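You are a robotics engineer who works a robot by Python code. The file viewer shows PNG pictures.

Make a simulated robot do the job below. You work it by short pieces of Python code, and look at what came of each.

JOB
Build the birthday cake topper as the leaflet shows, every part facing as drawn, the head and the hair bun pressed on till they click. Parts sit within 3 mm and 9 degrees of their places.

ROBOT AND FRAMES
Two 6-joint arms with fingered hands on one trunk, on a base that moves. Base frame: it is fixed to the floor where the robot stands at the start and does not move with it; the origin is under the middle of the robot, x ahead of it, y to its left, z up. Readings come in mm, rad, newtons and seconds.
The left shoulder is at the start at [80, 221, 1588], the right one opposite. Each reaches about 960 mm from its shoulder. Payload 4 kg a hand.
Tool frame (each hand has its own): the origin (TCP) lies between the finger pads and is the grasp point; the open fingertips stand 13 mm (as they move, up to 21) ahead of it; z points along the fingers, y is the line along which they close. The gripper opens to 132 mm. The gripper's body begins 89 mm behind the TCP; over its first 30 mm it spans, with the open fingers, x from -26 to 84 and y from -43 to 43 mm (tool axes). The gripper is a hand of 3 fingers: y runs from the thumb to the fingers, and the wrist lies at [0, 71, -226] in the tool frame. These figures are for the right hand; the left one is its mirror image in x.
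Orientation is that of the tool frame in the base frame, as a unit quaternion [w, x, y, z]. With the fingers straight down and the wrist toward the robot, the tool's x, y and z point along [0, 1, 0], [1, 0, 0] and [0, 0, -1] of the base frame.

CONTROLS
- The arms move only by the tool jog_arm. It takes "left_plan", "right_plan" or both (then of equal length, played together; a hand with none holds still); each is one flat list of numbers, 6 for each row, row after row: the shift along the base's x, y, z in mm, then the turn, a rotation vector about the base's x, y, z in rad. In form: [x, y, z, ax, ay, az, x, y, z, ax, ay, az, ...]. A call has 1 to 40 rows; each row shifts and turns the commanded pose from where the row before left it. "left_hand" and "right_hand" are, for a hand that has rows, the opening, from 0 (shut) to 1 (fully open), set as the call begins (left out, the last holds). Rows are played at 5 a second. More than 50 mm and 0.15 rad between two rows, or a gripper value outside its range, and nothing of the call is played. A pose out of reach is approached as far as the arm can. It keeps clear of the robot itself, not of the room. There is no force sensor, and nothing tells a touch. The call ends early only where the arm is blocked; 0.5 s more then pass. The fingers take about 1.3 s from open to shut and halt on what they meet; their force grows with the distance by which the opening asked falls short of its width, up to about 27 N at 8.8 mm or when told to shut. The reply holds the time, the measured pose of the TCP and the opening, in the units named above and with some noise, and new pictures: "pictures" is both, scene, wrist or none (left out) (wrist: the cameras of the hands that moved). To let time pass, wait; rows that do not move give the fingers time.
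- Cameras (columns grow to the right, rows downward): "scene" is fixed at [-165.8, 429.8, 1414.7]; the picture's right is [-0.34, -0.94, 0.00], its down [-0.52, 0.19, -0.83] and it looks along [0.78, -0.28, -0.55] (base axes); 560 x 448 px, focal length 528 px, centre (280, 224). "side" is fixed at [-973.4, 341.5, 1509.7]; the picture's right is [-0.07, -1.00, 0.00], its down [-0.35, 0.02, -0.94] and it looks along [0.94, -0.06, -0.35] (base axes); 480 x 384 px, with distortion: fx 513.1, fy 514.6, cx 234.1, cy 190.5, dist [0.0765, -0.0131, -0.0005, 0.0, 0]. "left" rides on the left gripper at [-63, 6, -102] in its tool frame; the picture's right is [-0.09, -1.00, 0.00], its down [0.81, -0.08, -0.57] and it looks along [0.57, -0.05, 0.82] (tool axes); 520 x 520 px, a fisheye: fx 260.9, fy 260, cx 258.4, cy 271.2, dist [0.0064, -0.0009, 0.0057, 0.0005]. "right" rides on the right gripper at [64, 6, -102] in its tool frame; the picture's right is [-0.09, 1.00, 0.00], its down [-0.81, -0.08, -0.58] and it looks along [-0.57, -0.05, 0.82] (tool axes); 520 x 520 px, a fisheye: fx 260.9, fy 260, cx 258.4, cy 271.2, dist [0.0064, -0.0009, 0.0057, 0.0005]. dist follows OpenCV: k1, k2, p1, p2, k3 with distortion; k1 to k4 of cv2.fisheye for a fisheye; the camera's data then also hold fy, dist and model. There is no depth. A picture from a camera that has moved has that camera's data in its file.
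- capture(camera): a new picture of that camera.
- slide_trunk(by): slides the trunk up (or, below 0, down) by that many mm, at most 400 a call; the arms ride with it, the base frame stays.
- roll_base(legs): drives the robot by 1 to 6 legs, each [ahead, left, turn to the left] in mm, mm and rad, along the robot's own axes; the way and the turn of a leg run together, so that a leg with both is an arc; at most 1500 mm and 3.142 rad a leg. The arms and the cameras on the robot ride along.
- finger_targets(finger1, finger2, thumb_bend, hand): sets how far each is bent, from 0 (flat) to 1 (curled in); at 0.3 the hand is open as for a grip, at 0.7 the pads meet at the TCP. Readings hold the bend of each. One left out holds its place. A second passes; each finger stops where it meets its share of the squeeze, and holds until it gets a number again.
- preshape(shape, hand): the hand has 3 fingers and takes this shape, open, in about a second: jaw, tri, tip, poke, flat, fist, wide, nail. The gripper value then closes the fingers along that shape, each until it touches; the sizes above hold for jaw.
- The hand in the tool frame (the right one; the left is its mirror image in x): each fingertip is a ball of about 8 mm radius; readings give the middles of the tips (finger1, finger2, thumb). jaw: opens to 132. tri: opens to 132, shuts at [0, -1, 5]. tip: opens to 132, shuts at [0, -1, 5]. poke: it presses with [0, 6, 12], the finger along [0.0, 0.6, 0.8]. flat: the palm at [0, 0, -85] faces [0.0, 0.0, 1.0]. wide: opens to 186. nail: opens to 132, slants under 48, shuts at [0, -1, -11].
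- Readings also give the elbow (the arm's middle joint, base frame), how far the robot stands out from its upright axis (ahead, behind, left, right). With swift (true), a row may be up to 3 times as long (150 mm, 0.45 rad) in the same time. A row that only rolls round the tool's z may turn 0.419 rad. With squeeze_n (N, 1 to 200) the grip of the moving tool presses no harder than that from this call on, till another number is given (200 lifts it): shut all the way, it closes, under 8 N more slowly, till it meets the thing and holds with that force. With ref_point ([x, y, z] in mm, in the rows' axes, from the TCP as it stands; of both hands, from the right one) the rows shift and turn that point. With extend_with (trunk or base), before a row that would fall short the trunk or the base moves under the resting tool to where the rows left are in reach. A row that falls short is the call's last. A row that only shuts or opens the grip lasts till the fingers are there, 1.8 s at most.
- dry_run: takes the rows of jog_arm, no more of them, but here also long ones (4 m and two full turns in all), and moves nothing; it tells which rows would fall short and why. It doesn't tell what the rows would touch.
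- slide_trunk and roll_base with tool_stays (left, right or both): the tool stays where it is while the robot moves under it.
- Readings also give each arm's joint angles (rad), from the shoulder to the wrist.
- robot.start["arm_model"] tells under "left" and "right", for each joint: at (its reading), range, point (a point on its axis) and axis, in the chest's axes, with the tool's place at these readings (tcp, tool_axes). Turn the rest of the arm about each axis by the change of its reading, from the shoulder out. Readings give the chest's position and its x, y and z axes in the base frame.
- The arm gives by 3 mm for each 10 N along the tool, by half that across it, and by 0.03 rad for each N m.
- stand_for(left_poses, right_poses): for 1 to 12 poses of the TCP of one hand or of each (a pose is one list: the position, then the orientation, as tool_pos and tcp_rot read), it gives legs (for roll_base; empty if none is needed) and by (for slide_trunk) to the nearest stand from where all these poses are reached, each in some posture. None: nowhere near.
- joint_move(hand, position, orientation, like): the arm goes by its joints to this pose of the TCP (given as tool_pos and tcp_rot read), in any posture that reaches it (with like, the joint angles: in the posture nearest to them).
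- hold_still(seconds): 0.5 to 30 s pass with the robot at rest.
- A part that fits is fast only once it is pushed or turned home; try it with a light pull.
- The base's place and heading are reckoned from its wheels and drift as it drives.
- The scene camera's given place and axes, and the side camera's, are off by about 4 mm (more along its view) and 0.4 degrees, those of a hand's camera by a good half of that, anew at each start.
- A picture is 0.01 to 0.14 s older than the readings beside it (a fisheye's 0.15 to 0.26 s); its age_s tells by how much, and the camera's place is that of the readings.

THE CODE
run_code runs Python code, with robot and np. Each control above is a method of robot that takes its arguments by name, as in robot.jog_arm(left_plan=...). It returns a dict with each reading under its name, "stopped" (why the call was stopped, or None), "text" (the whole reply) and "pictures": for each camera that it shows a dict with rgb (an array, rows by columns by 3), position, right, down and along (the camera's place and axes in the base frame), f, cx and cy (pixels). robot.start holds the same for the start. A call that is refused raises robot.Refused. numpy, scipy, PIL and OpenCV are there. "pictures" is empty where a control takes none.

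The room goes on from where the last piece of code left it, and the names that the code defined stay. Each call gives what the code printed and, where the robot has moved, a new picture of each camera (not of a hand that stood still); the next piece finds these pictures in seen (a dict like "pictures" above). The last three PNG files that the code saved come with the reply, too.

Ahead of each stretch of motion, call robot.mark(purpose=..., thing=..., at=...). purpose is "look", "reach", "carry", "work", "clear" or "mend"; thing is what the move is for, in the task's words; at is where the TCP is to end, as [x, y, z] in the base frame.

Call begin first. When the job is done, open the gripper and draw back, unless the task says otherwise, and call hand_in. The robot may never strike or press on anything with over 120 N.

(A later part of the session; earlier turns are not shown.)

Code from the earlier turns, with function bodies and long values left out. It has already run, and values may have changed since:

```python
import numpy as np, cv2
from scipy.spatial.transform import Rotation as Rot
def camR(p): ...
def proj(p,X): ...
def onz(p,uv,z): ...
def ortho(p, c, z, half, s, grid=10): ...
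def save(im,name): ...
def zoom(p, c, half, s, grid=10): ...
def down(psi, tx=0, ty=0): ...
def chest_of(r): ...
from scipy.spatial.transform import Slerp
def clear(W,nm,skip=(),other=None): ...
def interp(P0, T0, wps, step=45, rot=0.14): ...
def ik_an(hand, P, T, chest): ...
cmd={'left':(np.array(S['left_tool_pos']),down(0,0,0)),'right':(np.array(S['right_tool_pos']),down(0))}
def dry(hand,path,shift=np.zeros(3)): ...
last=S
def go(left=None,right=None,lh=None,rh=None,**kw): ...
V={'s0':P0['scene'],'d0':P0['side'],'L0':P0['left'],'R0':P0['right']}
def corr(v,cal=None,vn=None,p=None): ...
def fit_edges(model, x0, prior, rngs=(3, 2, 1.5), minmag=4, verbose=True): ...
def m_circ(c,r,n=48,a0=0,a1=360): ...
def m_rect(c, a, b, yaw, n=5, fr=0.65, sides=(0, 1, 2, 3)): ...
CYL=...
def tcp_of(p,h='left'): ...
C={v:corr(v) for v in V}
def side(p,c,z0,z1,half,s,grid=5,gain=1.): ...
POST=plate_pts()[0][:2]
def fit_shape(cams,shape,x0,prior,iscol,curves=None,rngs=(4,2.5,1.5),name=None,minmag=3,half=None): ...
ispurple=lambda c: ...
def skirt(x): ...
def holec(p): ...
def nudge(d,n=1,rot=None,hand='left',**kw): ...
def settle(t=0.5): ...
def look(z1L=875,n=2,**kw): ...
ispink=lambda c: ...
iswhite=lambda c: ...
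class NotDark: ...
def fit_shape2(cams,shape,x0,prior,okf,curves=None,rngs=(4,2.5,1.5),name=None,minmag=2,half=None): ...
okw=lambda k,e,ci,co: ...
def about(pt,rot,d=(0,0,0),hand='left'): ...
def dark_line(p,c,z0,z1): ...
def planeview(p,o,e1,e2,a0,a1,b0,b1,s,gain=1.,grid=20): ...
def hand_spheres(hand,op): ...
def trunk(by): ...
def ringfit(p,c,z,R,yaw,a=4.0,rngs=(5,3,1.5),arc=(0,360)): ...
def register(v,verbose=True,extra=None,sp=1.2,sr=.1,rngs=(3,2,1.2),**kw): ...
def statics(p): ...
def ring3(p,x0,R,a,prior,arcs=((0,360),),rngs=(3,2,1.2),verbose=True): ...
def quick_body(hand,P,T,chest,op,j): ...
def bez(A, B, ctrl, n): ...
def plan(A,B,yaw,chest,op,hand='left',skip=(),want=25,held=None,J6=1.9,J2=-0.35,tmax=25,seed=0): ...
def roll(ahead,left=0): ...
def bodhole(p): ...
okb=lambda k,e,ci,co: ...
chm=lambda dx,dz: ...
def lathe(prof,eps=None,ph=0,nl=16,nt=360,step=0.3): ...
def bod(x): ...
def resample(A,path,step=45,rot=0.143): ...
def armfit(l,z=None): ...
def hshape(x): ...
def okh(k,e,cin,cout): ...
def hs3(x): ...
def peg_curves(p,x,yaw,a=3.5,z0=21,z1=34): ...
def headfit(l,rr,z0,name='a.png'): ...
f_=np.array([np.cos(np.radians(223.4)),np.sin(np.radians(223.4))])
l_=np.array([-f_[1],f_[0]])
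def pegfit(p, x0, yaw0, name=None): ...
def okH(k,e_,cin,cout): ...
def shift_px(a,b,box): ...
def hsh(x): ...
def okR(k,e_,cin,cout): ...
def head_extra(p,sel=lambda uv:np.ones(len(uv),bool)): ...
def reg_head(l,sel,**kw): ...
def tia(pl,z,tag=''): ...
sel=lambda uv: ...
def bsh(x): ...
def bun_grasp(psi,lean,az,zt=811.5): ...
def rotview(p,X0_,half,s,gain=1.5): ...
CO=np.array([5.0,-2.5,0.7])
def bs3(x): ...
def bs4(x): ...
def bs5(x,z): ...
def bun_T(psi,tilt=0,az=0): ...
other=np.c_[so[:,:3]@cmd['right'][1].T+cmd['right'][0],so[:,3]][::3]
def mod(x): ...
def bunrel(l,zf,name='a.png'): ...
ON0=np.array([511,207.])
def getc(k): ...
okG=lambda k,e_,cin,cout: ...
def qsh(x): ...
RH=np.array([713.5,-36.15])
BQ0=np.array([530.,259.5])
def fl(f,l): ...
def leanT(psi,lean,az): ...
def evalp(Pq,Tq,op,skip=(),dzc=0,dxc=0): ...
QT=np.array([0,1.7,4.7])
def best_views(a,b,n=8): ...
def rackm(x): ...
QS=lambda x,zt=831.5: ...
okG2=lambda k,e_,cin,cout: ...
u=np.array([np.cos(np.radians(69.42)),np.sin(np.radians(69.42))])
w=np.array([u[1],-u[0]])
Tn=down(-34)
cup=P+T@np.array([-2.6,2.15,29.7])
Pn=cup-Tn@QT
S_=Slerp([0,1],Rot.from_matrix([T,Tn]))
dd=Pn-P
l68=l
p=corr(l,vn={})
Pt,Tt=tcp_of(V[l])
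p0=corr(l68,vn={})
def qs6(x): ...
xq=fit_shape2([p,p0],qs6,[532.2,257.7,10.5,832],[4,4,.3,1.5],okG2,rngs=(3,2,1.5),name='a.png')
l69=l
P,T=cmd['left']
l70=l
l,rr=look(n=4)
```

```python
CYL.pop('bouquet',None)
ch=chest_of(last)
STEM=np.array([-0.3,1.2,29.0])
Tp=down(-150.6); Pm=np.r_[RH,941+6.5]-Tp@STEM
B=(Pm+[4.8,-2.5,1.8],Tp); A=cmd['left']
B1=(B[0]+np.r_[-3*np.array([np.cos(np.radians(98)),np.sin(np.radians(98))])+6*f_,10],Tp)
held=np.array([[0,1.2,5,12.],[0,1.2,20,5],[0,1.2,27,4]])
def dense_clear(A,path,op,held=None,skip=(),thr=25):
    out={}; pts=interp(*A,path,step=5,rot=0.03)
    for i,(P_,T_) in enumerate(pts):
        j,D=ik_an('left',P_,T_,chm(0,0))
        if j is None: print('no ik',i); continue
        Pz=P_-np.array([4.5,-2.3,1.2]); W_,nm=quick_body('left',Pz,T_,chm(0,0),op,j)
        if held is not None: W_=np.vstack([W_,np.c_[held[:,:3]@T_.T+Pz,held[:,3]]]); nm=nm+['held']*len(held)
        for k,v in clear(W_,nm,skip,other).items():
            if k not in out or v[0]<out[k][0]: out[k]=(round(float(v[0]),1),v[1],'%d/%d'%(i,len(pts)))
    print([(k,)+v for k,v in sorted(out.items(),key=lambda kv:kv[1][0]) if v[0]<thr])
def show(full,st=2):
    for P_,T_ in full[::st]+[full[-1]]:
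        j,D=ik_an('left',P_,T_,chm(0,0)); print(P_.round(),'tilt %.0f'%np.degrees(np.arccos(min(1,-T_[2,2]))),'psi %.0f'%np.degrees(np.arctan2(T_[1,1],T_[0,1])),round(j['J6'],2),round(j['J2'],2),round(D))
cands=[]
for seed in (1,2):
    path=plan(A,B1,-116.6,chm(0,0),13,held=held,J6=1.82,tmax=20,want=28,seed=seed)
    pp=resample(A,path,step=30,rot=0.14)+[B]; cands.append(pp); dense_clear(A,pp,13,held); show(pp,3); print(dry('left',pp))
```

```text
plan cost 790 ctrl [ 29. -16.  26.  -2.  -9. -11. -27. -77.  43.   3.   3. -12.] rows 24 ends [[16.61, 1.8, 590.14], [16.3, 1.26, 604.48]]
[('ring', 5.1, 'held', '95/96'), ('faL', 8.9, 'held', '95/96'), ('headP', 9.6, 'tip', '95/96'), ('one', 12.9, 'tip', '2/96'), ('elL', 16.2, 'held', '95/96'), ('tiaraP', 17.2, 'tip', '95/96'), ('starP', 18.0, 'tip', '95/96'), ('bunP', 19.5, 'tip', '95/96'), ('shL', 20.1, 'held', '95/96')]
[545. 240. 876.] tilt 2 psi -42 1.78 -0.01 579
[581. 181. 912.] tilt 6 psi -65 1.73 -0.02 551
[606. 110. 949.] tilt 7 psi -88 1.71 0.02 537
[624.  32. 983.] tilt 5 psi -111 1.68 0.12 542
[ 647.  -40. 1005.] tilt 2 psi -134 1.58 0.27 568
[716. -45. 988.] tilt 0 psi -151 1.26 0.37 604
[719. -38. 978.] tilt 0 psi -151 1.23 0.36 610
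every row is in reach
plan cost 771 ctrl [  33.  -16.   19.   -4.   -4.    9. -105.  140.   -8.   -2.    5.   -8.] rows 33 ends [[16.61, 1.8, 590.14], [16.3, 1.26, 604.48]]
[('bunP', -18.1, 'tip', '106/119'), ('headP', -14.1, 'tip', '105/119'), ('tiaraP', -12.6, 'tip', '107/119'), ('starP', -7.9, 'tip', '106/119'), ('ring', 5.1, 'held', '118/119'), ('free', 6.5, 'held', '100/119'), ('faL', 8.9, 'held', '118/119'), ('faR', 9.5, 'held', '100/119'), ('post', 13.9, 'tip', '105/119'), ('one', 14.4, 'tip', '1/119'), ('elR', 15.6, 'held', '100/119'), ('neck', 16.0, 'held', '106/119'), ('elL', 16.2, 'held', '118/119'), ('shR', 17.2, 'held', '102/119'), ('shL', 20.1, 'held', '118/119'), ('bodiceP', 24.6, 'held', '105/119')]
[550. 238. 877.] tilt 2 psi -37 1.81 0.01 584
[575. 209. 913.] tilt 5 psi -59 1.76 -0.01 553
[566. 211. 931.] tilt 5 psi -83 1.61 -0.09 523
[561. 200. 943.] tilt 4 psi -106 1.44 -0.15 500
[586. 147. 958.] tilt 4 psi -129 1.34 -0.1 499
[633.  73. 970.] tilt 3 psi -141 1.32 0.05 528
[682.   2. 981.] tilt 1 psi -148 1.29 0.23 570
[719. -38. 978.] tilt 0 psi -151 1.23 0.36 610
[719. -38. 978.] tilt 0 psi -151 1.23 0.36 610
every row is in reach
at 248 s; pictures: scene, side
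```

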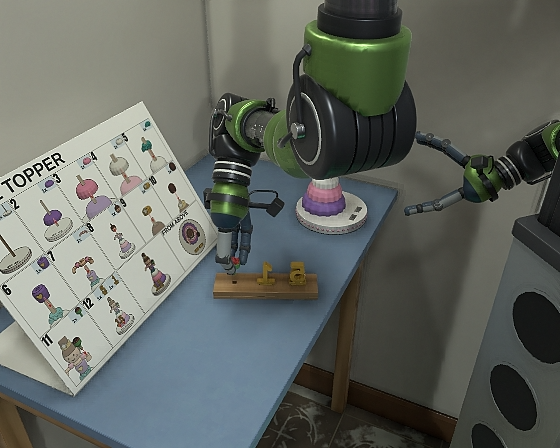

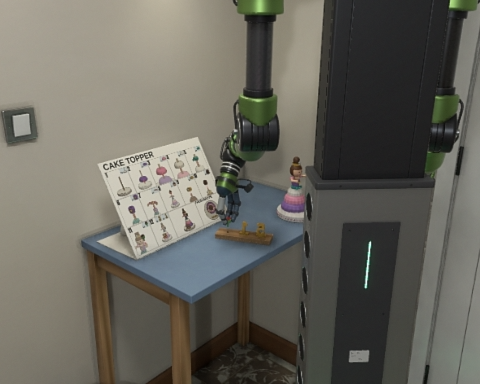

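```python
pp=cands[0]
full=pp[:-5]+resample(pp[-6],pp[-5:],step=18,rot=0.1)
print(len(full),dry('left',full))
go(left=full)
l,rr=look(n=3)
register(rr,z1=0); register(l,z1=0,sp=2.5)
save(side(C[rr],RH,920,1000,35,11,gain=1.2),'c.png')
save(np.clip(zoom(V[l],(262,230),65,6.5)*1.3,0,255).astype(np.uint8),'a.png')
```

```text
19 every row is in reach
t 253.5 stopped None chest [190.3, -20.4, 1586.4] base [183.2, -19.1, -0.007]
left [717.  -35.1 976.1] err [-2.49  3.22 -2.2 ] rot(deg) [ 0.2  -0.12  0.19] open 12.6 tips [[-12.3, 13.0, 5.6], [11.7, 12.6, 5.0], [0.1, -15.6, 4.7]] q [-0.61  0.24  1.35 -0.65 -1.31 -1.93]
t 254.0 stopped None chest [190.4, -20.4, 1586.4] base [183.2, -19.1, -0.007]
left [717.1 -35.  976.2] err [-2.39  3.32 -2.1 ] rot(deg) [ 0.2  -0.12  0.19] open 12.6 tips [[-12.3, 13.0, 5.6], [11.7, 12.6, 5.0], [0.1, -15.6, 4.7]] q [-0.61  0.24  1.35 -0.65 -1.31 -1.93]
L72 tcp by camera [717.36 -36.23 977.15]
R72 fit [-1.03 -0.3   1.96  0.    0.03  0.05] +- [0.32 0.34 0.43 0.07 0.07 0.09] n [73, 20, 20] mad 0.10
L72 fit [ 0.05 -0.75 -0.46 -0.01 -0.02 -0.04] +- [0.49 0.47 0.18 0.1  0.1  0.09] n [67, 20, 20] mad 0.08
at 254 s; pictures: scene, left, side, c.png, a.png
```

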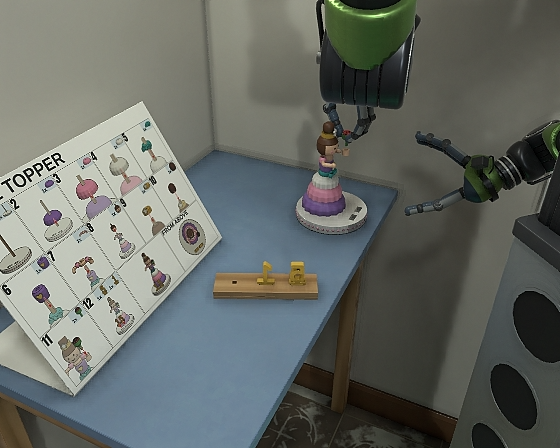

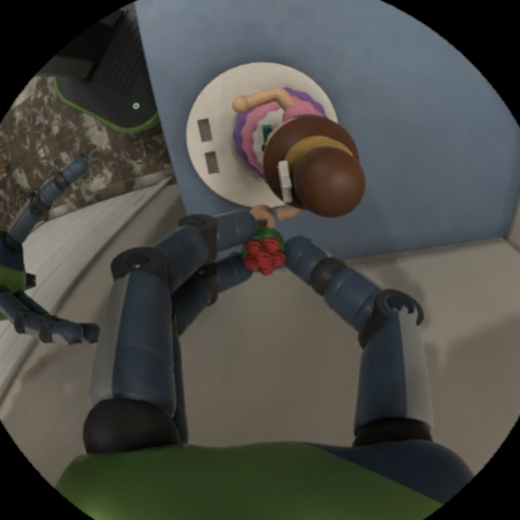

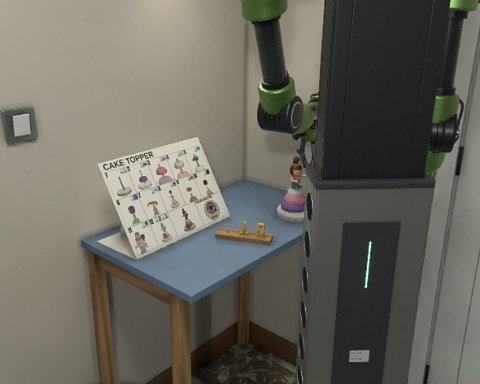

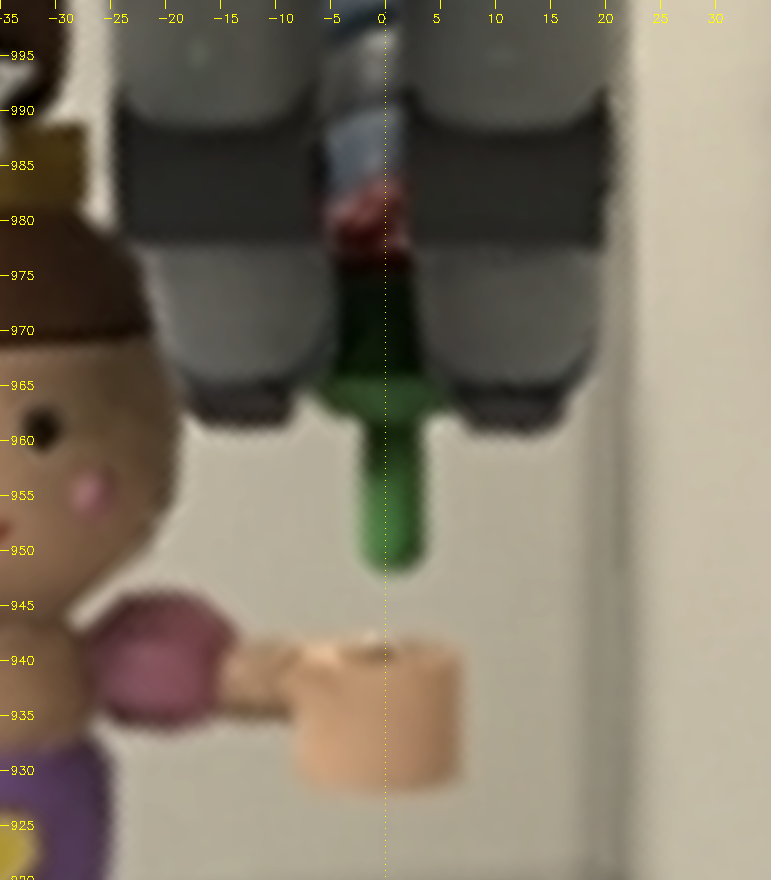

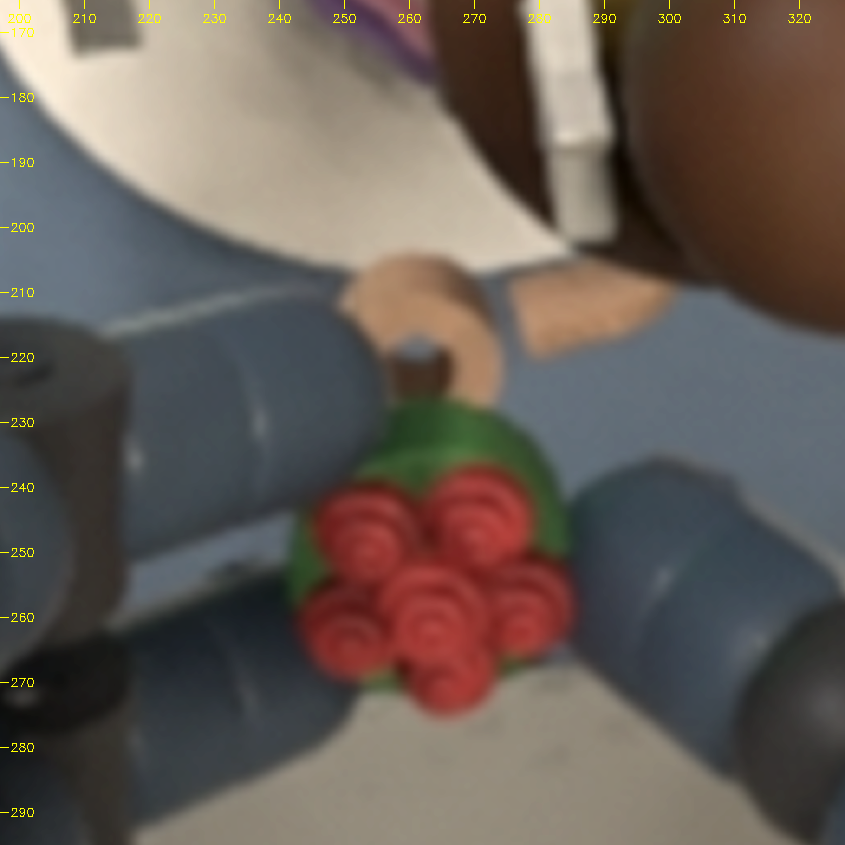

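```python
def in_tool(k,X,p): 
    U=camR(p).T@camR(corr(k,vn={})); Pt,Tt=tcp_of(V[k]); Pt=p['position']+U@(Pt-corr(k,vn={})['position']); Tt=U@Tt
    return (X-Pt)@Tt,Pt,Tt
p=corr('L71',vn={}); c=onz(p,(262,217),815)
x=fit_edges(lambda x:[(p,*m_rect([x[0],x[1],815],x[2],x[2],69.4,5,.6))],[c[0],c[1],3.3],[2,2,.5],rngs=(3,2,1.2),minmag=2)
print('rack hole in tool',in_tool('L71',np.r_[x[:2],815],p)[0])
p=C[l]; c=onz(p,(261.3,221.5),940.9)
x=fit_edges(lambda x:[(p,*m_circ([x[0],x[1],940.9],3.3,16,20,200)),(p,*m_circ([x[0],x[1],940.9],7.6,20,0,150))],[c[0],c[1]],[2,2],rngs=(3,2,1.2),minmag=2)
ht,Pt,Tt=in_tool(l,np.r_[x[:2],940.9],p); print('ring hole',x,'in tool',ht)
xq=fit_shape2([p],lambda x:lathe(np.array([[3,-13.5],[10.4,-8.6],[10.4,0]]),nt=90)+[x[0],x[1],Pt[2]-1.7],Pt[:2],[3,3],lambda k,e_,cin,cout:(np.array(cin)[:,1]>np.array(cin)[:,0]*1.05)&(np.array(cout)[:,1]<np.array(cout)[:,2]*1.3),rngs=(3,2,1.2),name='a.png')
print('cup',xq,'tool',(np.r_[xq,Pt[2]-1.7]-Pt)@Tt)
dvr=RH-C[rr]['position'][:2]; dvr/=np.linalg.norm(dvr); er=np.array([dvr[1],-dvr[0]])
print('cup - hole: lat %.2f depth %.2f'%((xq-x)@er,(xq-x)@dvr), 'tool tilt',np.degrees(Tt[:2,2]))
```

```text
fit [530.69 257.49   3.48] +- [0.07 0.08 0.05] n [20] mad 0.18
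rack hole in tool [ 0.25  1.12 47.07]
fit [712.86 -35.84] +- [0.07 0.05] n [14, 17] mad 0.15
ring hole [712.86 -35.84] in tool [-1.07  1.84 36.31]
fit [713.42 -36.1 ] 
 +- [0.08 0.06] n [28] [] mad 0.19
cup [713.42 -36.1 ] tool [-0.67  1.33  1.7 ]
cup - hole: lat 0.53 depth 0.32 tool tilt [0.13 0.28]
at 254 s; pictures: a.png
```

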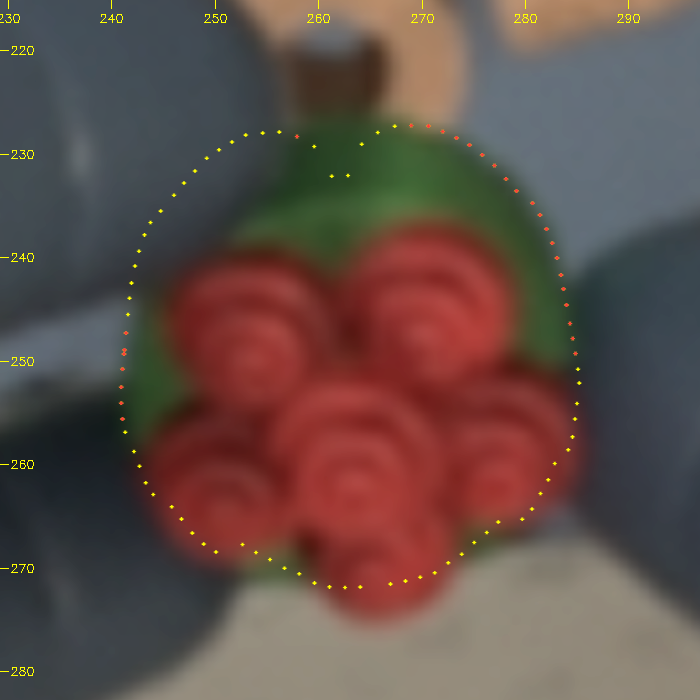

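```python
P,T=cmd['left']; d=T@np.array([-1.2,0.6,0])
go(left=[(P+d+[0,0,-z],T) for z in (3,5.5,8,10.5,13)])
l,rr=look(n=3)
register(rr,z1=0)
save(side(C[rr],RH,915,990,35,11,gain=1.2),'c.png')
save(np.clip(zoom(V[l],(262,230),65,6.5)*1.3,0,255).astype(np.uint8),'a.png')
```

```text
t 255.4 stopped None chest [190.4, -20.4, 1586.4] base [183.2, -19.1, -0.007]
left [718.8 -35.3 964.3] err [ 0.42  2.27 -1.  ] rot(deg) [ 0.2  -0.12  0.19] open 12.6 tips [[-12.3, 13.0, 5.6], [11.7, 12.6, 5.0], [0.1, -15.6, 4.7]] q [-0.61  0.25  1.31 -0.66 -1.28 -1.91]
t 255.9 stopped None chest [190.3, -20.4, 1586.4] base [183.2, -19.1, -0.007]
left [718.8 -35.3 964.2] err [ 0.42  2.27 -1.1 ] rot(deg) [ 0.2  -0.12  0.19] open 12.6 tips [[-12.3, 13.0, 5.6], [11.7, 12.6, 5.0], [0.1, -15.6, 4.7]] q [-0.61  0.25  1.31 -0.66 -1.28 -1.91]
L73 tcp by camera [716.57 -36.01 963.49]
R73 fit [-1.   -0.39  1.95  0.02  0.04  0.04] +- [0.32 0.34 0.44 0.07 0.08 0.09] n [73, 20, 20] mad 0.10
at 256 s; pictures: scene, left, side, c.png, a.png
```

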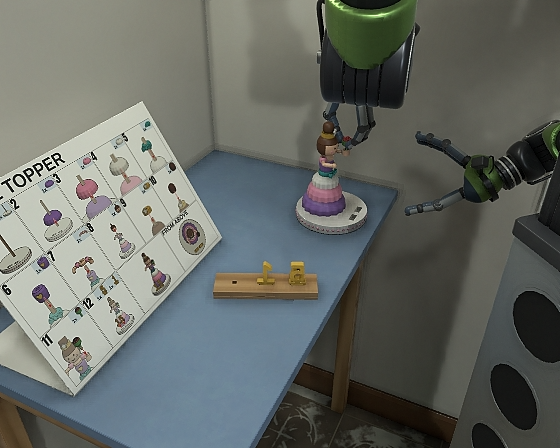

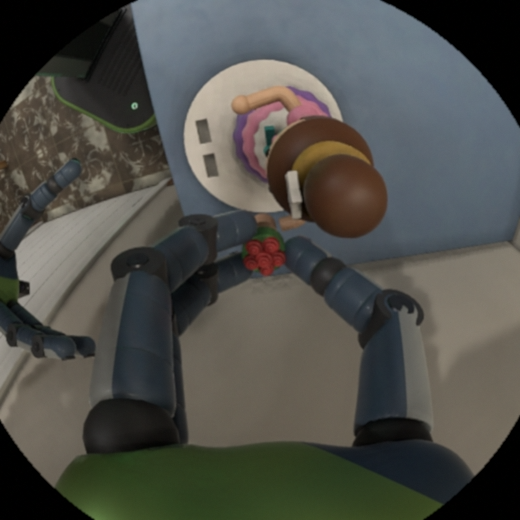

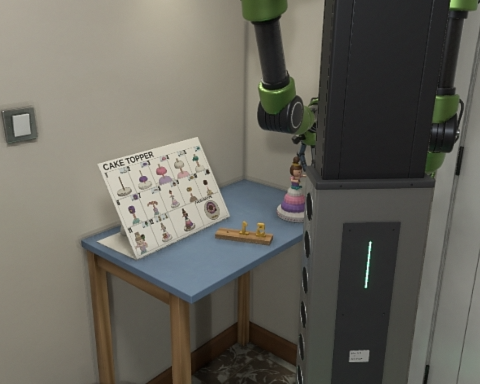

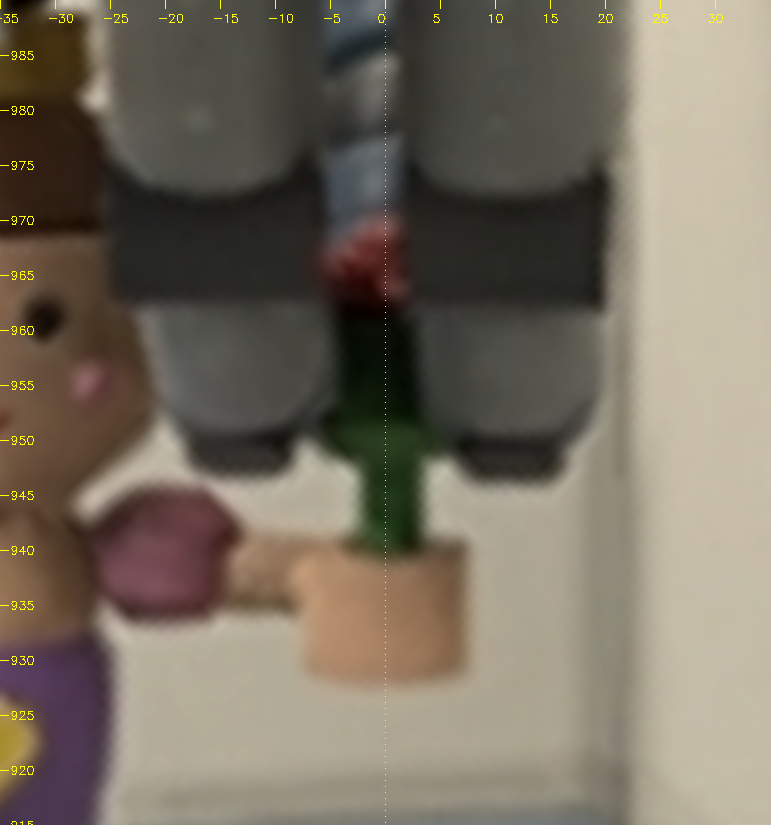

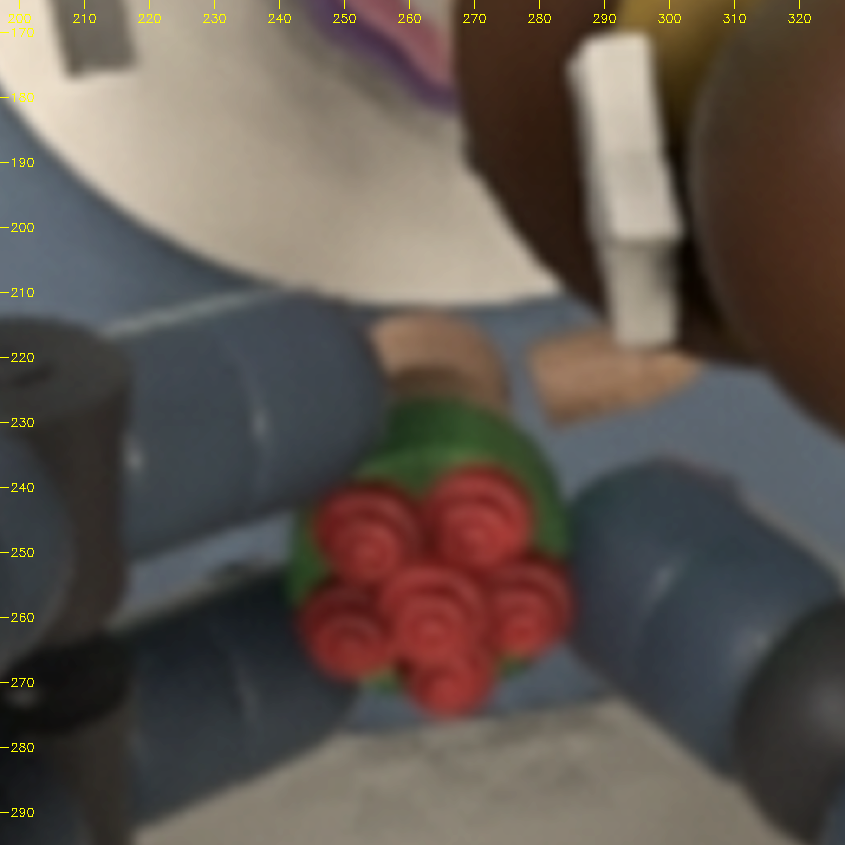

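```python
P,T=cmd['left']; d=T@np.array([-.6,0,0])
go(left=[(P+d+[0,0,-z],T) for z in (3,5.5,7.3)])
l,rr=look(n=3)
register(rr,z1=0)
save(side(C[rr],RH,915,990,35,11,gain=1.2),'c.png')
# digits in the rack from the pictures taken over the bouquet
for k in ('L68','L69','L70','L71'):
    pk=corr(k,vn={})
    def foot(x):
        c=np.array([x[0],x[1],x[4]]); return [(pk,*m_rect(c,x[2],x[3],69.42,5,.6))]
save(np.hstack([ortho(corr(k,vn={}),(508,190),819,55,7) for k in ('L68','L71')]),'a.png')
e1=np.r_[u,0]; 
save(np.hstack([planeview(getc(k),np.r_[ON0+5*w,0],e1,np.array([0,0,1.]),-85,35,805,870,7,gain=1.2,grid=10) for k in ('L60','L57')]),'b.png')
```

```text
t 256.9 stopped None chest [190.4, -20.4, 1586.4] base [183.2, -19.1, -0.007]
left [716.  -34.9 956.6] err [-2.09  2.15 -1.4 ] rot(deg) [ 0.2  -0.12  0.19] open 12.6 tips [[-12.3, 13.0, 5.6], [11.7, 12.6, 5.0], [0.1, -15.6, 4.7]] q [-0.61  0.25  1.29 -0.66 -1.26 -1.89]
t 257.4 stopped None chest [190.3, -20.4, 1586.4] base [183.2, -19.1, -0.007]
left [716.  -34.9 956.6] err [-2.09  2.15 -1.4 ] rot(deg) [ 0.2  -0.12  0.19] open 12.6 tips [[-12.3, 13.0, 5.6], [11.7, 12.6, 5.0], [0.1, -15.6, 4.7]] q [-0.61  0.25  1.29 -0.66 -1.27 -1.89]
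L74 tcp by camera [714.5  -36.39 956.58]
R74 fit [-1.03 -0.24  1.94  0.    0.03  0.04] +- [0.33 0.35 0.44 0.07 0.07 0.09] n [73, 20, 20] mad 0.08
at 257 s; pictures: scene, left, side, c.png, a.png, b.png
```

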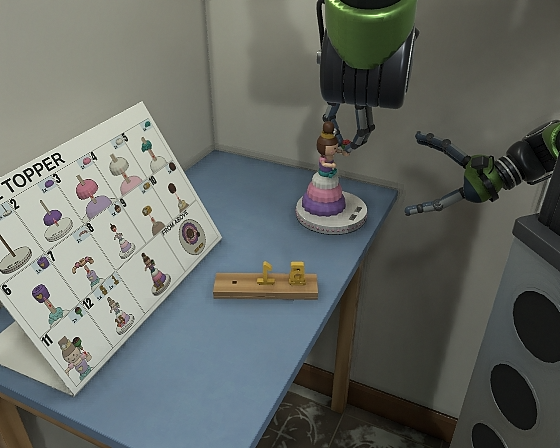

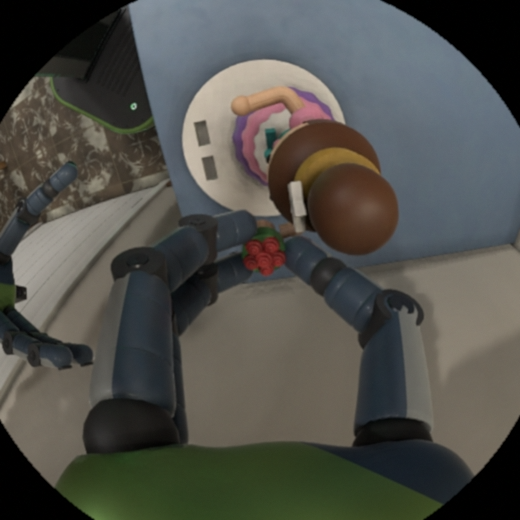

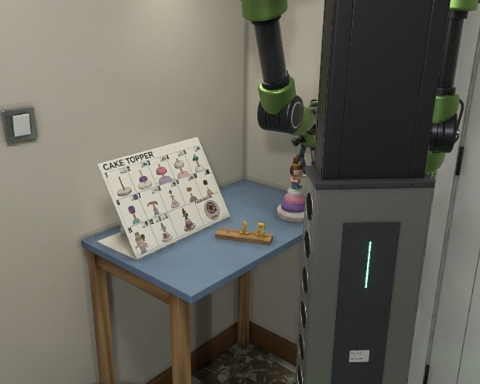

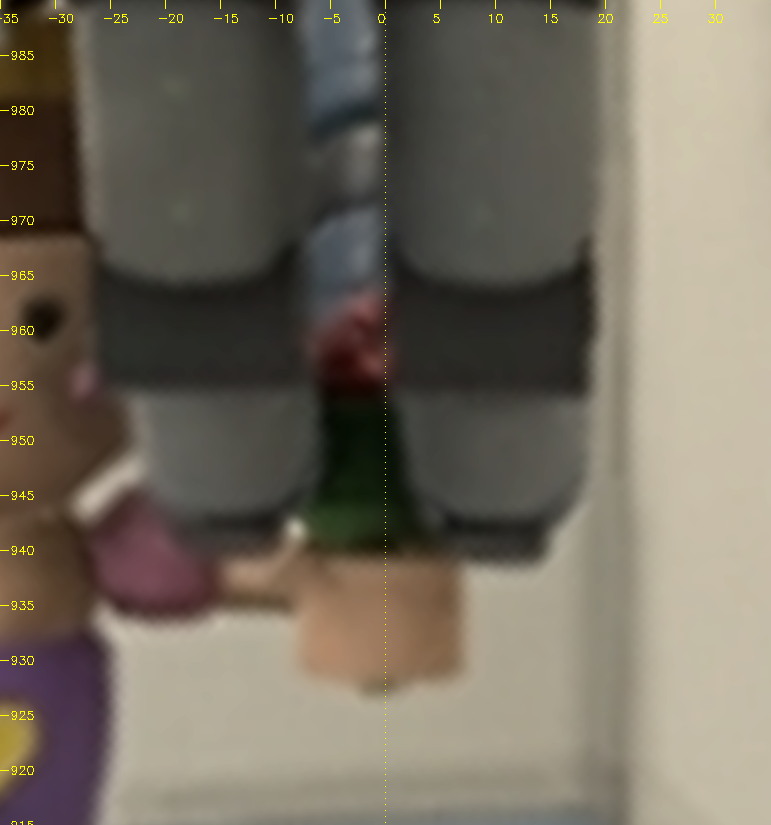

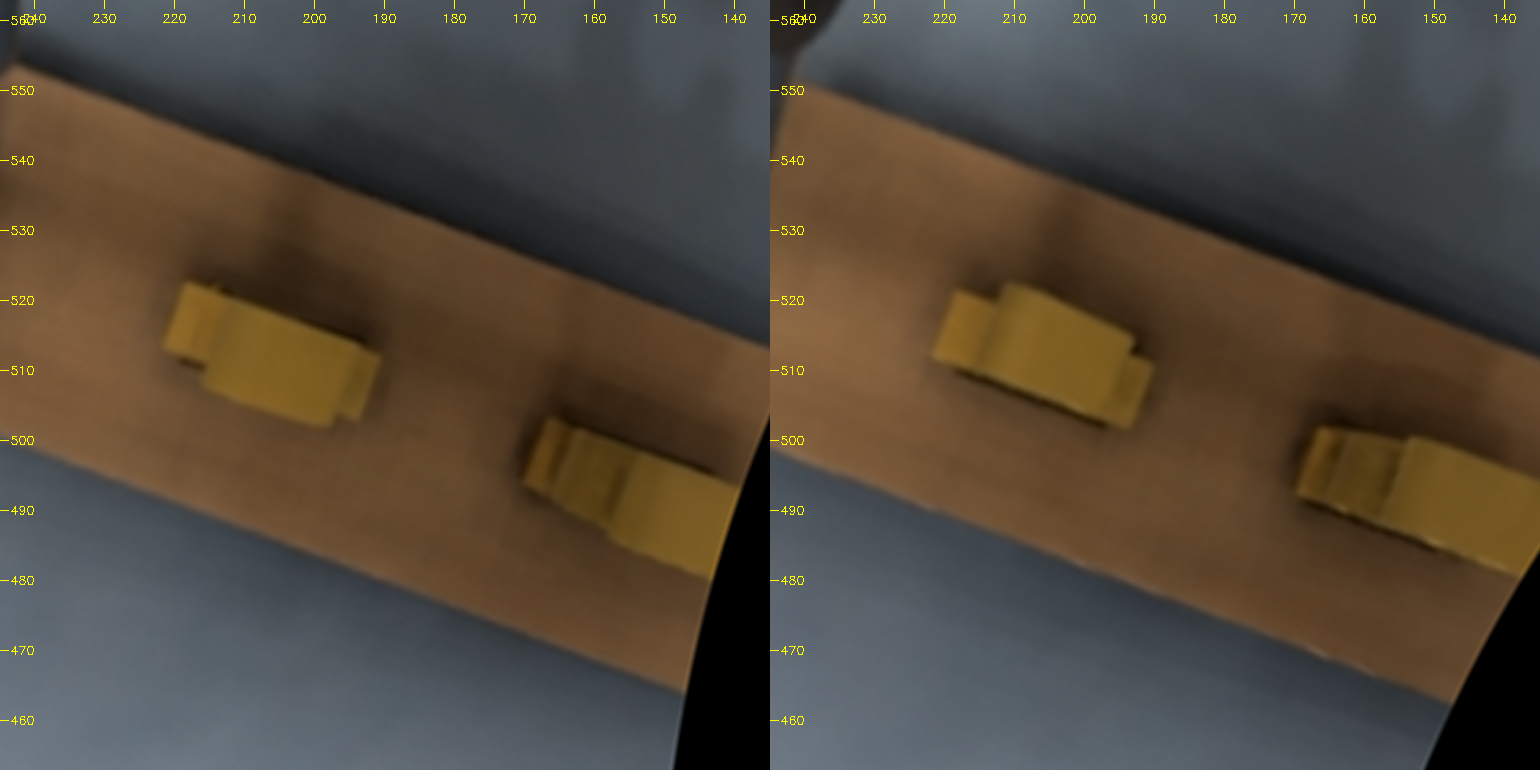

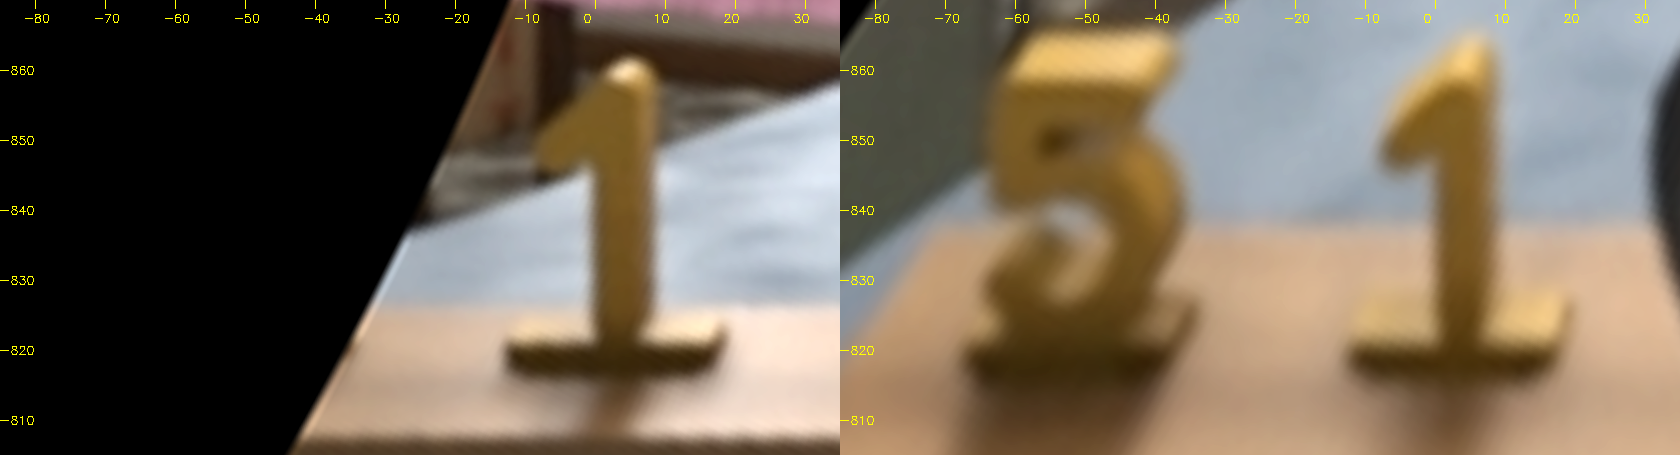

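```python
CYL['bqP']=(tuple(RH),10.8,943,963); CYL['ring']=(tuple(RH),7.6,927,941)
# slimmer stepped outlines for the tiers
for k in ('purple','pink','white'): print(k,CYL[k])
hs_,nm_=hand_spheres('left',10)
for n in sorted(set(nm_)):
    a=hs_[[i for i,q in enumerate(nm_) if q==n]]; print(n,len(a),'x',(a[:,0]-a[:,3]).min().round(),(a[:,0]+a[:,3]).max().round(),'y',(a[:,1]-a[:,3]).min().round(),(a[:,1]+a[:,3]).max().round(),'z',(a[:,2]-a[:,3]).min().round(),(a[:,2]+a[:,3]).max().round())
print(hs_[(hs_[:,1]<0)&(hs_[:,2]>-125)].round())
SL5=np.array(fl(72,17)); SL1=np.array(fl(72,-17)); print(SL5,SL1)
ch=chest_of(last)
def evalall(Pq,Tq,op,skip=(),n=3):
    j,D=ik_an('left',Pq+CO,Tq,chm(0,0))
    W_,nm=quick_body('left',Pq,Tq,chm(0,0),op,j); cl=clear(W_,nm,skip,other)
    return [(k,round(float(v[0])),v[1]) for k,v in sorted(cl.items(),key=lambda kv:kv[1][0])[:n]],round(float(j['J6']),2),round(D)
for nm,S_,du,h in (('5',SL5,0.5,39),('1',SL1,-2.7,35)):
    for lean in (0,6,10,14,18):
        Tq=leanT(-136.6,lean,223.4); Pq=np.r_[S_+du*l_,819+h]-Tq@np.array([0,-.5,4.7])
        print(nm,lean,evalall(Pq,Tq,10,('plate',)),'| open',evalall(Pq,Tq,20,('plate',),1)[0],'| up15',evalall(Pq+[0,0,15],Tq,10,('plate',),1)[0])
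```

```text
purple ((np.float64(706.9783440774776), np.float64(9.267575194479614)), 47, 819, 847)
pink ((np.float64(706.9783440774776), np.float64(9.267575194479614)), 37, 847, 873.5)
white ((np.float64(706.9783440774776), np.float64(9.267575194479614)), 28, 873, 896)
body 6 x -27.0 27.0 y -47.0 49.0 z -152.0 -81.0
cam 1 x -87.0 -49.0 y -13.0 25.0 z -125.0 -87.0
camarm 7 x -74.0 -22.0 y -2.0 14.0 z -120.0 -100.0
clamp 6 x 24.0 42.0 y -17.0 19.0 z -139.0 -99.0
finger 27 x -28.0 28.0 y -58.0 53.0 z -99.0 -28.0
tip 27 x -22.0 22.0 y -56.0 51.0 z -50.0 13.0
wrist 4 x -44.0 44.0 y -28.0 115.0 z -270.0 -114.0
[[  -0.  -20. -108.   27.]
 [  33.   -8. -108.    9.]
 [  -0.  -28.  -88.   11.]
 [  -0.  -31.  -80.   11.]
 [  -0.  -34.  -72.   11.]
 [  -0.  -37.  -64.   11.]
 [  -0.  -40.  -56.   11.]
 [  -0.  -43.  -48.   11.]
 [  -0.  -46.  -40.   11.]
 [   4.  -46.  -40.   12.]
 [  -4.  -46.  -40.   12.]
 [  -0.  -46.  -40.   10.]
 [  -0.  -41.  -34.   10.]
 [  -0.  -36.  -28.   10.]
 [  -0.  -31.  -22.   10.]
 [  -0.  -26.  -16.   10.]
 [  -0.  -21.  -10.   10.]
 [  -0.  -21.  -10.    9.]
 [  -0.  -17.   -3.    9.]
 [  -0.  -13.    5.    8.]]
[666.35 -52.55] [642.98 -27.85]
5 0 ([('bow', -12, 'finger'), ('white', -5, 'finger'), ('bqP', -2, 'body')], 1.17, 678) | open [('bow', -13, 'finger')] | up15 [('bow', -6, 'finger')]
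5 6 ([('bow', -8, 'finger'), ('white', 1, 'finger'), ('sashP', 4, 'finger')], 1.21, 684) | open [('bow', -10, 'finger')] | up15 [('bow', -1, 'finger')]
5 10 ([('bow', -5, 'finger'), ('white', 5, 'finger'), ('sashP', 8, 'finger')], 1.24, 689) | open [('bow', -7, 'finger')] | up15 [('ring', 2, 'finger')]
5 14 ([('bow', -2, 'finger'), ('white', 9, 'finger'), ('ring', 9, 'finger')], 1.27, 695) | open [('bow', -3, 'finger')] | up15 [('ring', 4, 'finger')]
5 18 ([('bow', 2, 'finger'), ('ring', 10, 'finger'), ('purple', 13, 'tip')], 1.3, 702) | open [('bow', 1, 'finger')] | up15 [('ring', 6, 'finger')]
1 0 ([('white', -6, 'finger'), ('bow', -4, 'finger'), ('free', -4, 'finger')], 1.19, 657) | open [('white', -8, 'finger')] | up15 [('free', -8, 'finger')]
1 6 ([('bow', -2, 'finger'), ('white', 0, 'finger'), ('free', 1, 'finger')], 1.23, 662) | open [('bow', -3, 'finger')] | up15 [('free', -5, 'finger')]
1 10 ([('bow', 1, 'finger'), ('free', 4, 'finger'), ('white', 4, 'finger')], 1.26, 667) | open [('bow', -1, 'finger')] | up15 [('free', -3, 'finger')]
1 14 ([('bow', 3, 'finger'), ('free', 7, 'finger'), ('white', 8, 'finger')], 1.3, 674) | open [('bow', 2, 'finger')] | up15 [('free', -3, 'finger')]
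1 18 ([('bow', 6, 'finger'), ('free', 9, 'finger'), ('purple', 12, 'tip')], 1.33, 681) | open [('bow', 5, 'finger')] | up15 [('free', -1, 'finger')]
at 257 s; pictures: none, as the robot has not moved
```

```python
ims=[planeview(C[k],np.r_[POST[:2],z],np.r_[l_,0],np.r_[-f_,0],-45,45,-50,15,7,gain=1.3,grid=10) for k,z in (('L72',906),('L31' if 'L31' in C else 'L26',906))]
save(np.hstack(ims),'a.png')
save(side(C['R53'],POST,1000,1130,75,6,gain=1.2,grid=10),'b.png')
ps=corr('scene5',vn={})
ks=[k for k in C if k[0]=='L']
for k in ('L41','L42','L49','L50','L51','L52'):
    d=getc(k)['position']-np.r_[POST[:2],900]; print(k,np.degrees(np.arctan2(d[1],d[0])).round(),np.linalg.norm(d).round(),proj(getc(k),np.r_[POST[:2]+18*f_,903]).round())
save(side(C['R68'],POST,840,950,50,8,gain=1.2),'c.png')
```

```text
L41 135.0 166.0 [-54. 284.]
L42 135.0 161.0 [-88. 316.]
L49 -174.0 166.0 [-52. 321.]
L50 -173.0 159.0 [-77. 359.]
L51 -174.0 160.0 [-78. 357.]
L52 -174.0 163.0 [-58. 329.]
at 257 s; pictures: a.png, b.png, c.png
```

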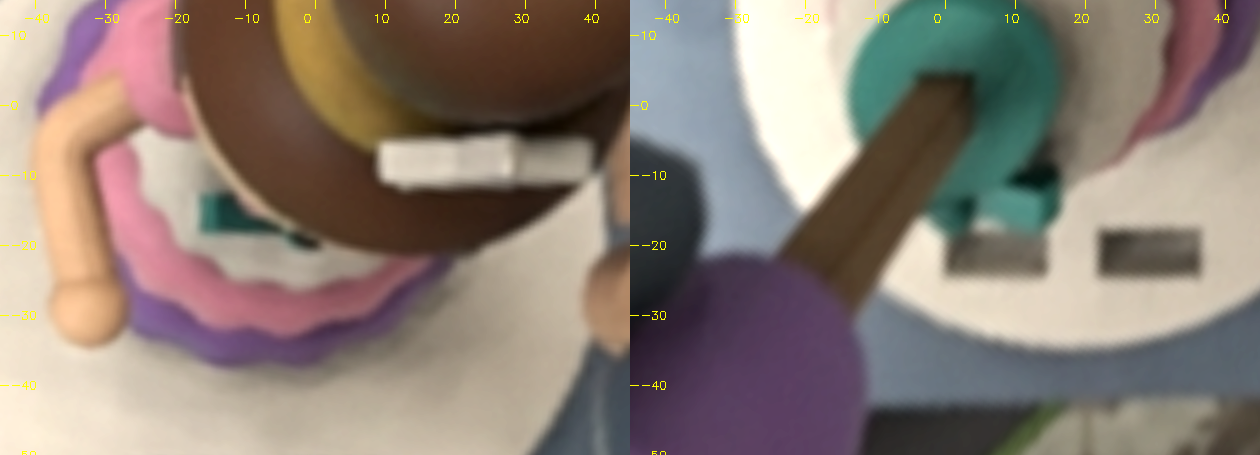

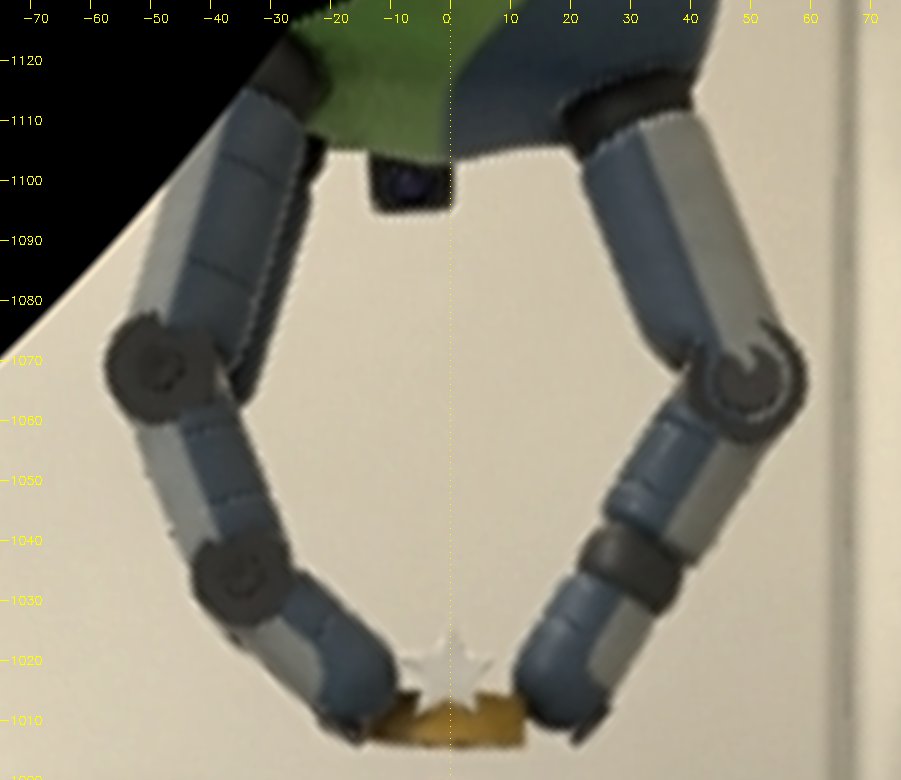

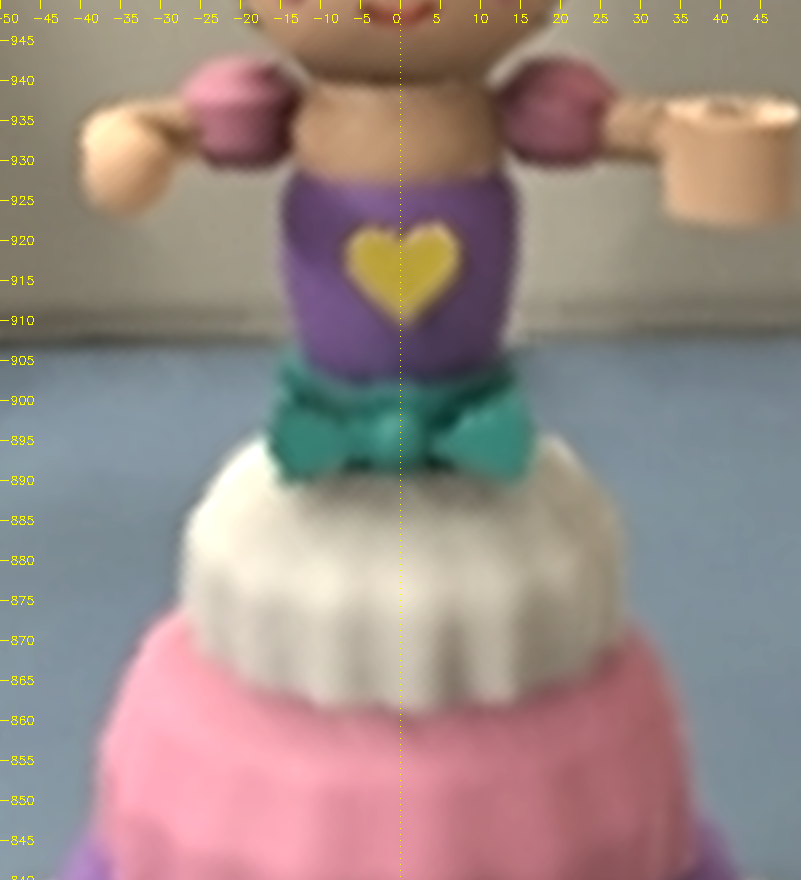

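```python
for k in ('bow','white','pink','sashP','headP'): CYL.pop(k,None)
CYL.update({'pink':(fl(0,0),37,847,860),'pink2':(fl(0,0),34.5,860,868),'pink3':(fl(0,0),31,868,873.5),'white':(fl(0,0),27.7,873,884),'white2':(fl(0,0),25.5,884,890),'white3':(fl(0,0),22,890,896),
 'sashP':(fl(0,0),15.5,895,906),'bow0':(fl(17,0),3.7,896,904),'bowL':(fl(14.5,12.5),4,895,906),'bowR':(fl(14.5,-12.5),4,895,906),'bodiceP':(fl(0,0),15.5,905,930),
 'head0':(fl(0,0),17,941,947),'headP':(fl(0,0),22,947,974),'head2':(fl(0,0),18.5,974,982),'free':(fl(27,-30.5),5.5,929,941)})
def digT(fw,sd):
    # hand top leans fw toward the front and sd toward the viewer's right
    v=np.r_[np.tan(np.radians(fw))*f_+np.tan(np.radians(sd))*l_,1]; v/=np.linalg.norm(v)
    z=-v; x=np.r_[l_,0]; x0=down(-136.6)[:,0]
    y=np.cross(z,x0); y-= (y@np.r_[l_,0])*np.r_[l_,0]*0; y/=np.linalg.norm(y); return np.c_[np.cross(y,z),y,z]
GP=np.array([0,-.5,4.7])
for nm,S_,du,h,sds in (('5',SL5,0.5,39,(0,-5,-10)),('1',SL1,-2.7,35,(0,6,12))):
    for fw in (6,9,12):
      for sd in sds:
        Tq=digT(fw,sd); Pq=np.r_[S_+du*l_,819+h]-Tq@GP
        print(nm,fw,sd,evalall(Pq,Tq,10,('plate',),2),'| open',evalall(Pq,Tq,20,('plate',),1)[0],'| up14',evalall(Pq+[0,0,14],Tq,10,('plate',),2)[0],'| up20 open',evalall(Pq+[0,0,20],Tq,20,('plate',),1)[0])
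```

```text
5 6 0 ([('bowL', 1, 'finger'), ('bow0', 3, 'finger')], 1.21, 684) | open [('bowL', -1, 'finger')] | up14 [('ring', 2, 'finger'), ('bqP', 6, 'finger')] | up20 open [('ring', 0, 'finger')]
5 6 -5 ([('bow0', 1, 'finger'), ('bowL', 1, 'finger')], 1.16, 671) | open [('bow0', -1, 'finger')] | up14 [('bodiceP', 5, 'finger'), ('ring', 5, 'finger')] | up20 open [('bodiceP', 3, 'finger')]
5 6 -10 ([('bow0', -1, 'finger'), ('bowL', 1, 'finger')], 1.11, 660) | open [('bow0', -3, 'finger')] | up14 [('bodiceP', 4, 'finger'), ('bow0', 8, 'finger')] | up20 open [('bodiceP', 2, 'finger')]
5 9 0 ([('bowL', 4, 'finger'), ('bow0', 5, 'finger')], 1.23, 687) | open [('bowL', 2, 'finger')] | up14 [('ring', 2, 'finger'), ('bqP', 7, 'finger')] | up20 open [('ring', 1, 'finger')]
5 9 -5 ([('bow0', 4, 'finger'), ('bowL', 4, 'finger')], 1.19, 675) | open [('bow0', 2, 'finger')] | up14 [('ring', 6, 'finger'), ('bodiceP', 7, 'finger')] | up20 open [('ring', 5, 'finger')]
5 9 -10 ([('bow0', 2, 'finger'), ('bowL', 4, 'finger')], 1.14, 664) | open [('bow0', 0, 'finger')] | up14 [('bodiceP', 7, 'finger'), ('ring', 9, 'finger')] | up20 open [('bodiceP', 5, 'finger')]
5 12 0 ([('bowL', 7, 'finger'), ('bow0', 8, 'finger')], 1.25, 691) | open [('bowL', 6, 'finger')] | up14 [('ring', 3, 'finger'), ('bqP', 9, 'finger')] | up20 open [('ring', 2, 'finger')]
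5 12 -5 ([('bow0', 7, 'finger'), ('bowL', 8, 'finger')], 1.21, 679) | open [('bow0', 5, 'finger')] | up14 [('ring', 6, 'finger'), ('bodiceP', 10, 'finger')] | up20 open [('ring', 5, 'finger')]
5 12 -10 ([('bow0', 5, 'finger'), ('bowL', 7, 'finger')], 1.16, 668) | open [('bow0', 4, 'finger')] | up14 [('bodiceP', 9, 'finger'), ('ring', 10, 'finger')] | up20 open [('bodiceP', 7, 'finger')]
1 6 0 ([('free', 1, 'finger'), ('bowR', 2, 'finger')], 1.23, 662) | open [('free', 0, 'finger')] | up14 [('free', -4, 'finger'), ('faR', 6, 'finger')] | up20 open [('free', -7, 'finger')]
1 6 6 ([('bowR', 1, 'finger'), ('white3', 2, 'finger')], 1.28, 679) | open [('bowR', -1, 'finger')] | up14 [('free', 0, 'finger'), ('bowR', 5, 'finger')] | up20 open [('free', -5, 'finger')]
1 6 12 ([('white3', 0, 'finger'), ('bowR', 1, 'finger')], 1.32, 697) | open [('white3', -1, 'finger')] | up14 [('free', 3, 'finger'), ('bowR', 4, 'finger')] | up20 open [('free', -2, 'finger')]
1 9 0 ([('free', 4, 'finger'), ('bowR', 5, 'finger')], 1.25, 666) | open [('free', 3, 'finger')] | up14 [('free', -3, 'finger'), ('faR', 7, 'finger')] | up20 open [('free', -8, 'finger')]
1 9 6 ([('bowR', 4, 'finger'), ('white3', 6, 'finger')], 1.3, 682) | open [('bowR', 2, 'finger')] | up14 [('free', -1, 'finger'), ('faR', 8, 'finger')] | up20 open [('free', -6, 'finger')]
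1 9 12 ([('white3', 4, 'finger'), ('bowR', 4, 'finger')], 1.33, 701) | open [('bowR', 2, 'finger')] | up14 [('free', 2, 'finger'), ('bowR', 8, 'finger')] | up20 open [('free', -3, 'finger')]
1 12 0 ([('free', 6, 'finger'), ('bowR', 8, 'finger')], 1.28, 670) | open [('free', 4, 'finger')] | up14 [('free', -2, 'finger'), ('faR', 8, 'finger')] | up20 open [('free', -8, 'finger')]
1 12 6 ([('bowR', 7, 'finger'), ('free', 8, 'finger')], 1.33, 686) | open [('bowR', 5, 'finger')] | up14 [('free', -1, 'finger'), ('faR', 9, 'finger')] | up20 open [('free', -6, 'finger')]
1 12 12 ([('bowR', 6, 'finger'), ('bow0', 7, 'finger')], 1.35, 704) | open [('bowR', 4, 'finger')] | up14 [('free', 2, 'finger'), ('bodiceP', 11, 'finger')] | up20 open [('free', -2, 'finger')]
at 257 s; pictures: none, as the robot has not moved
```

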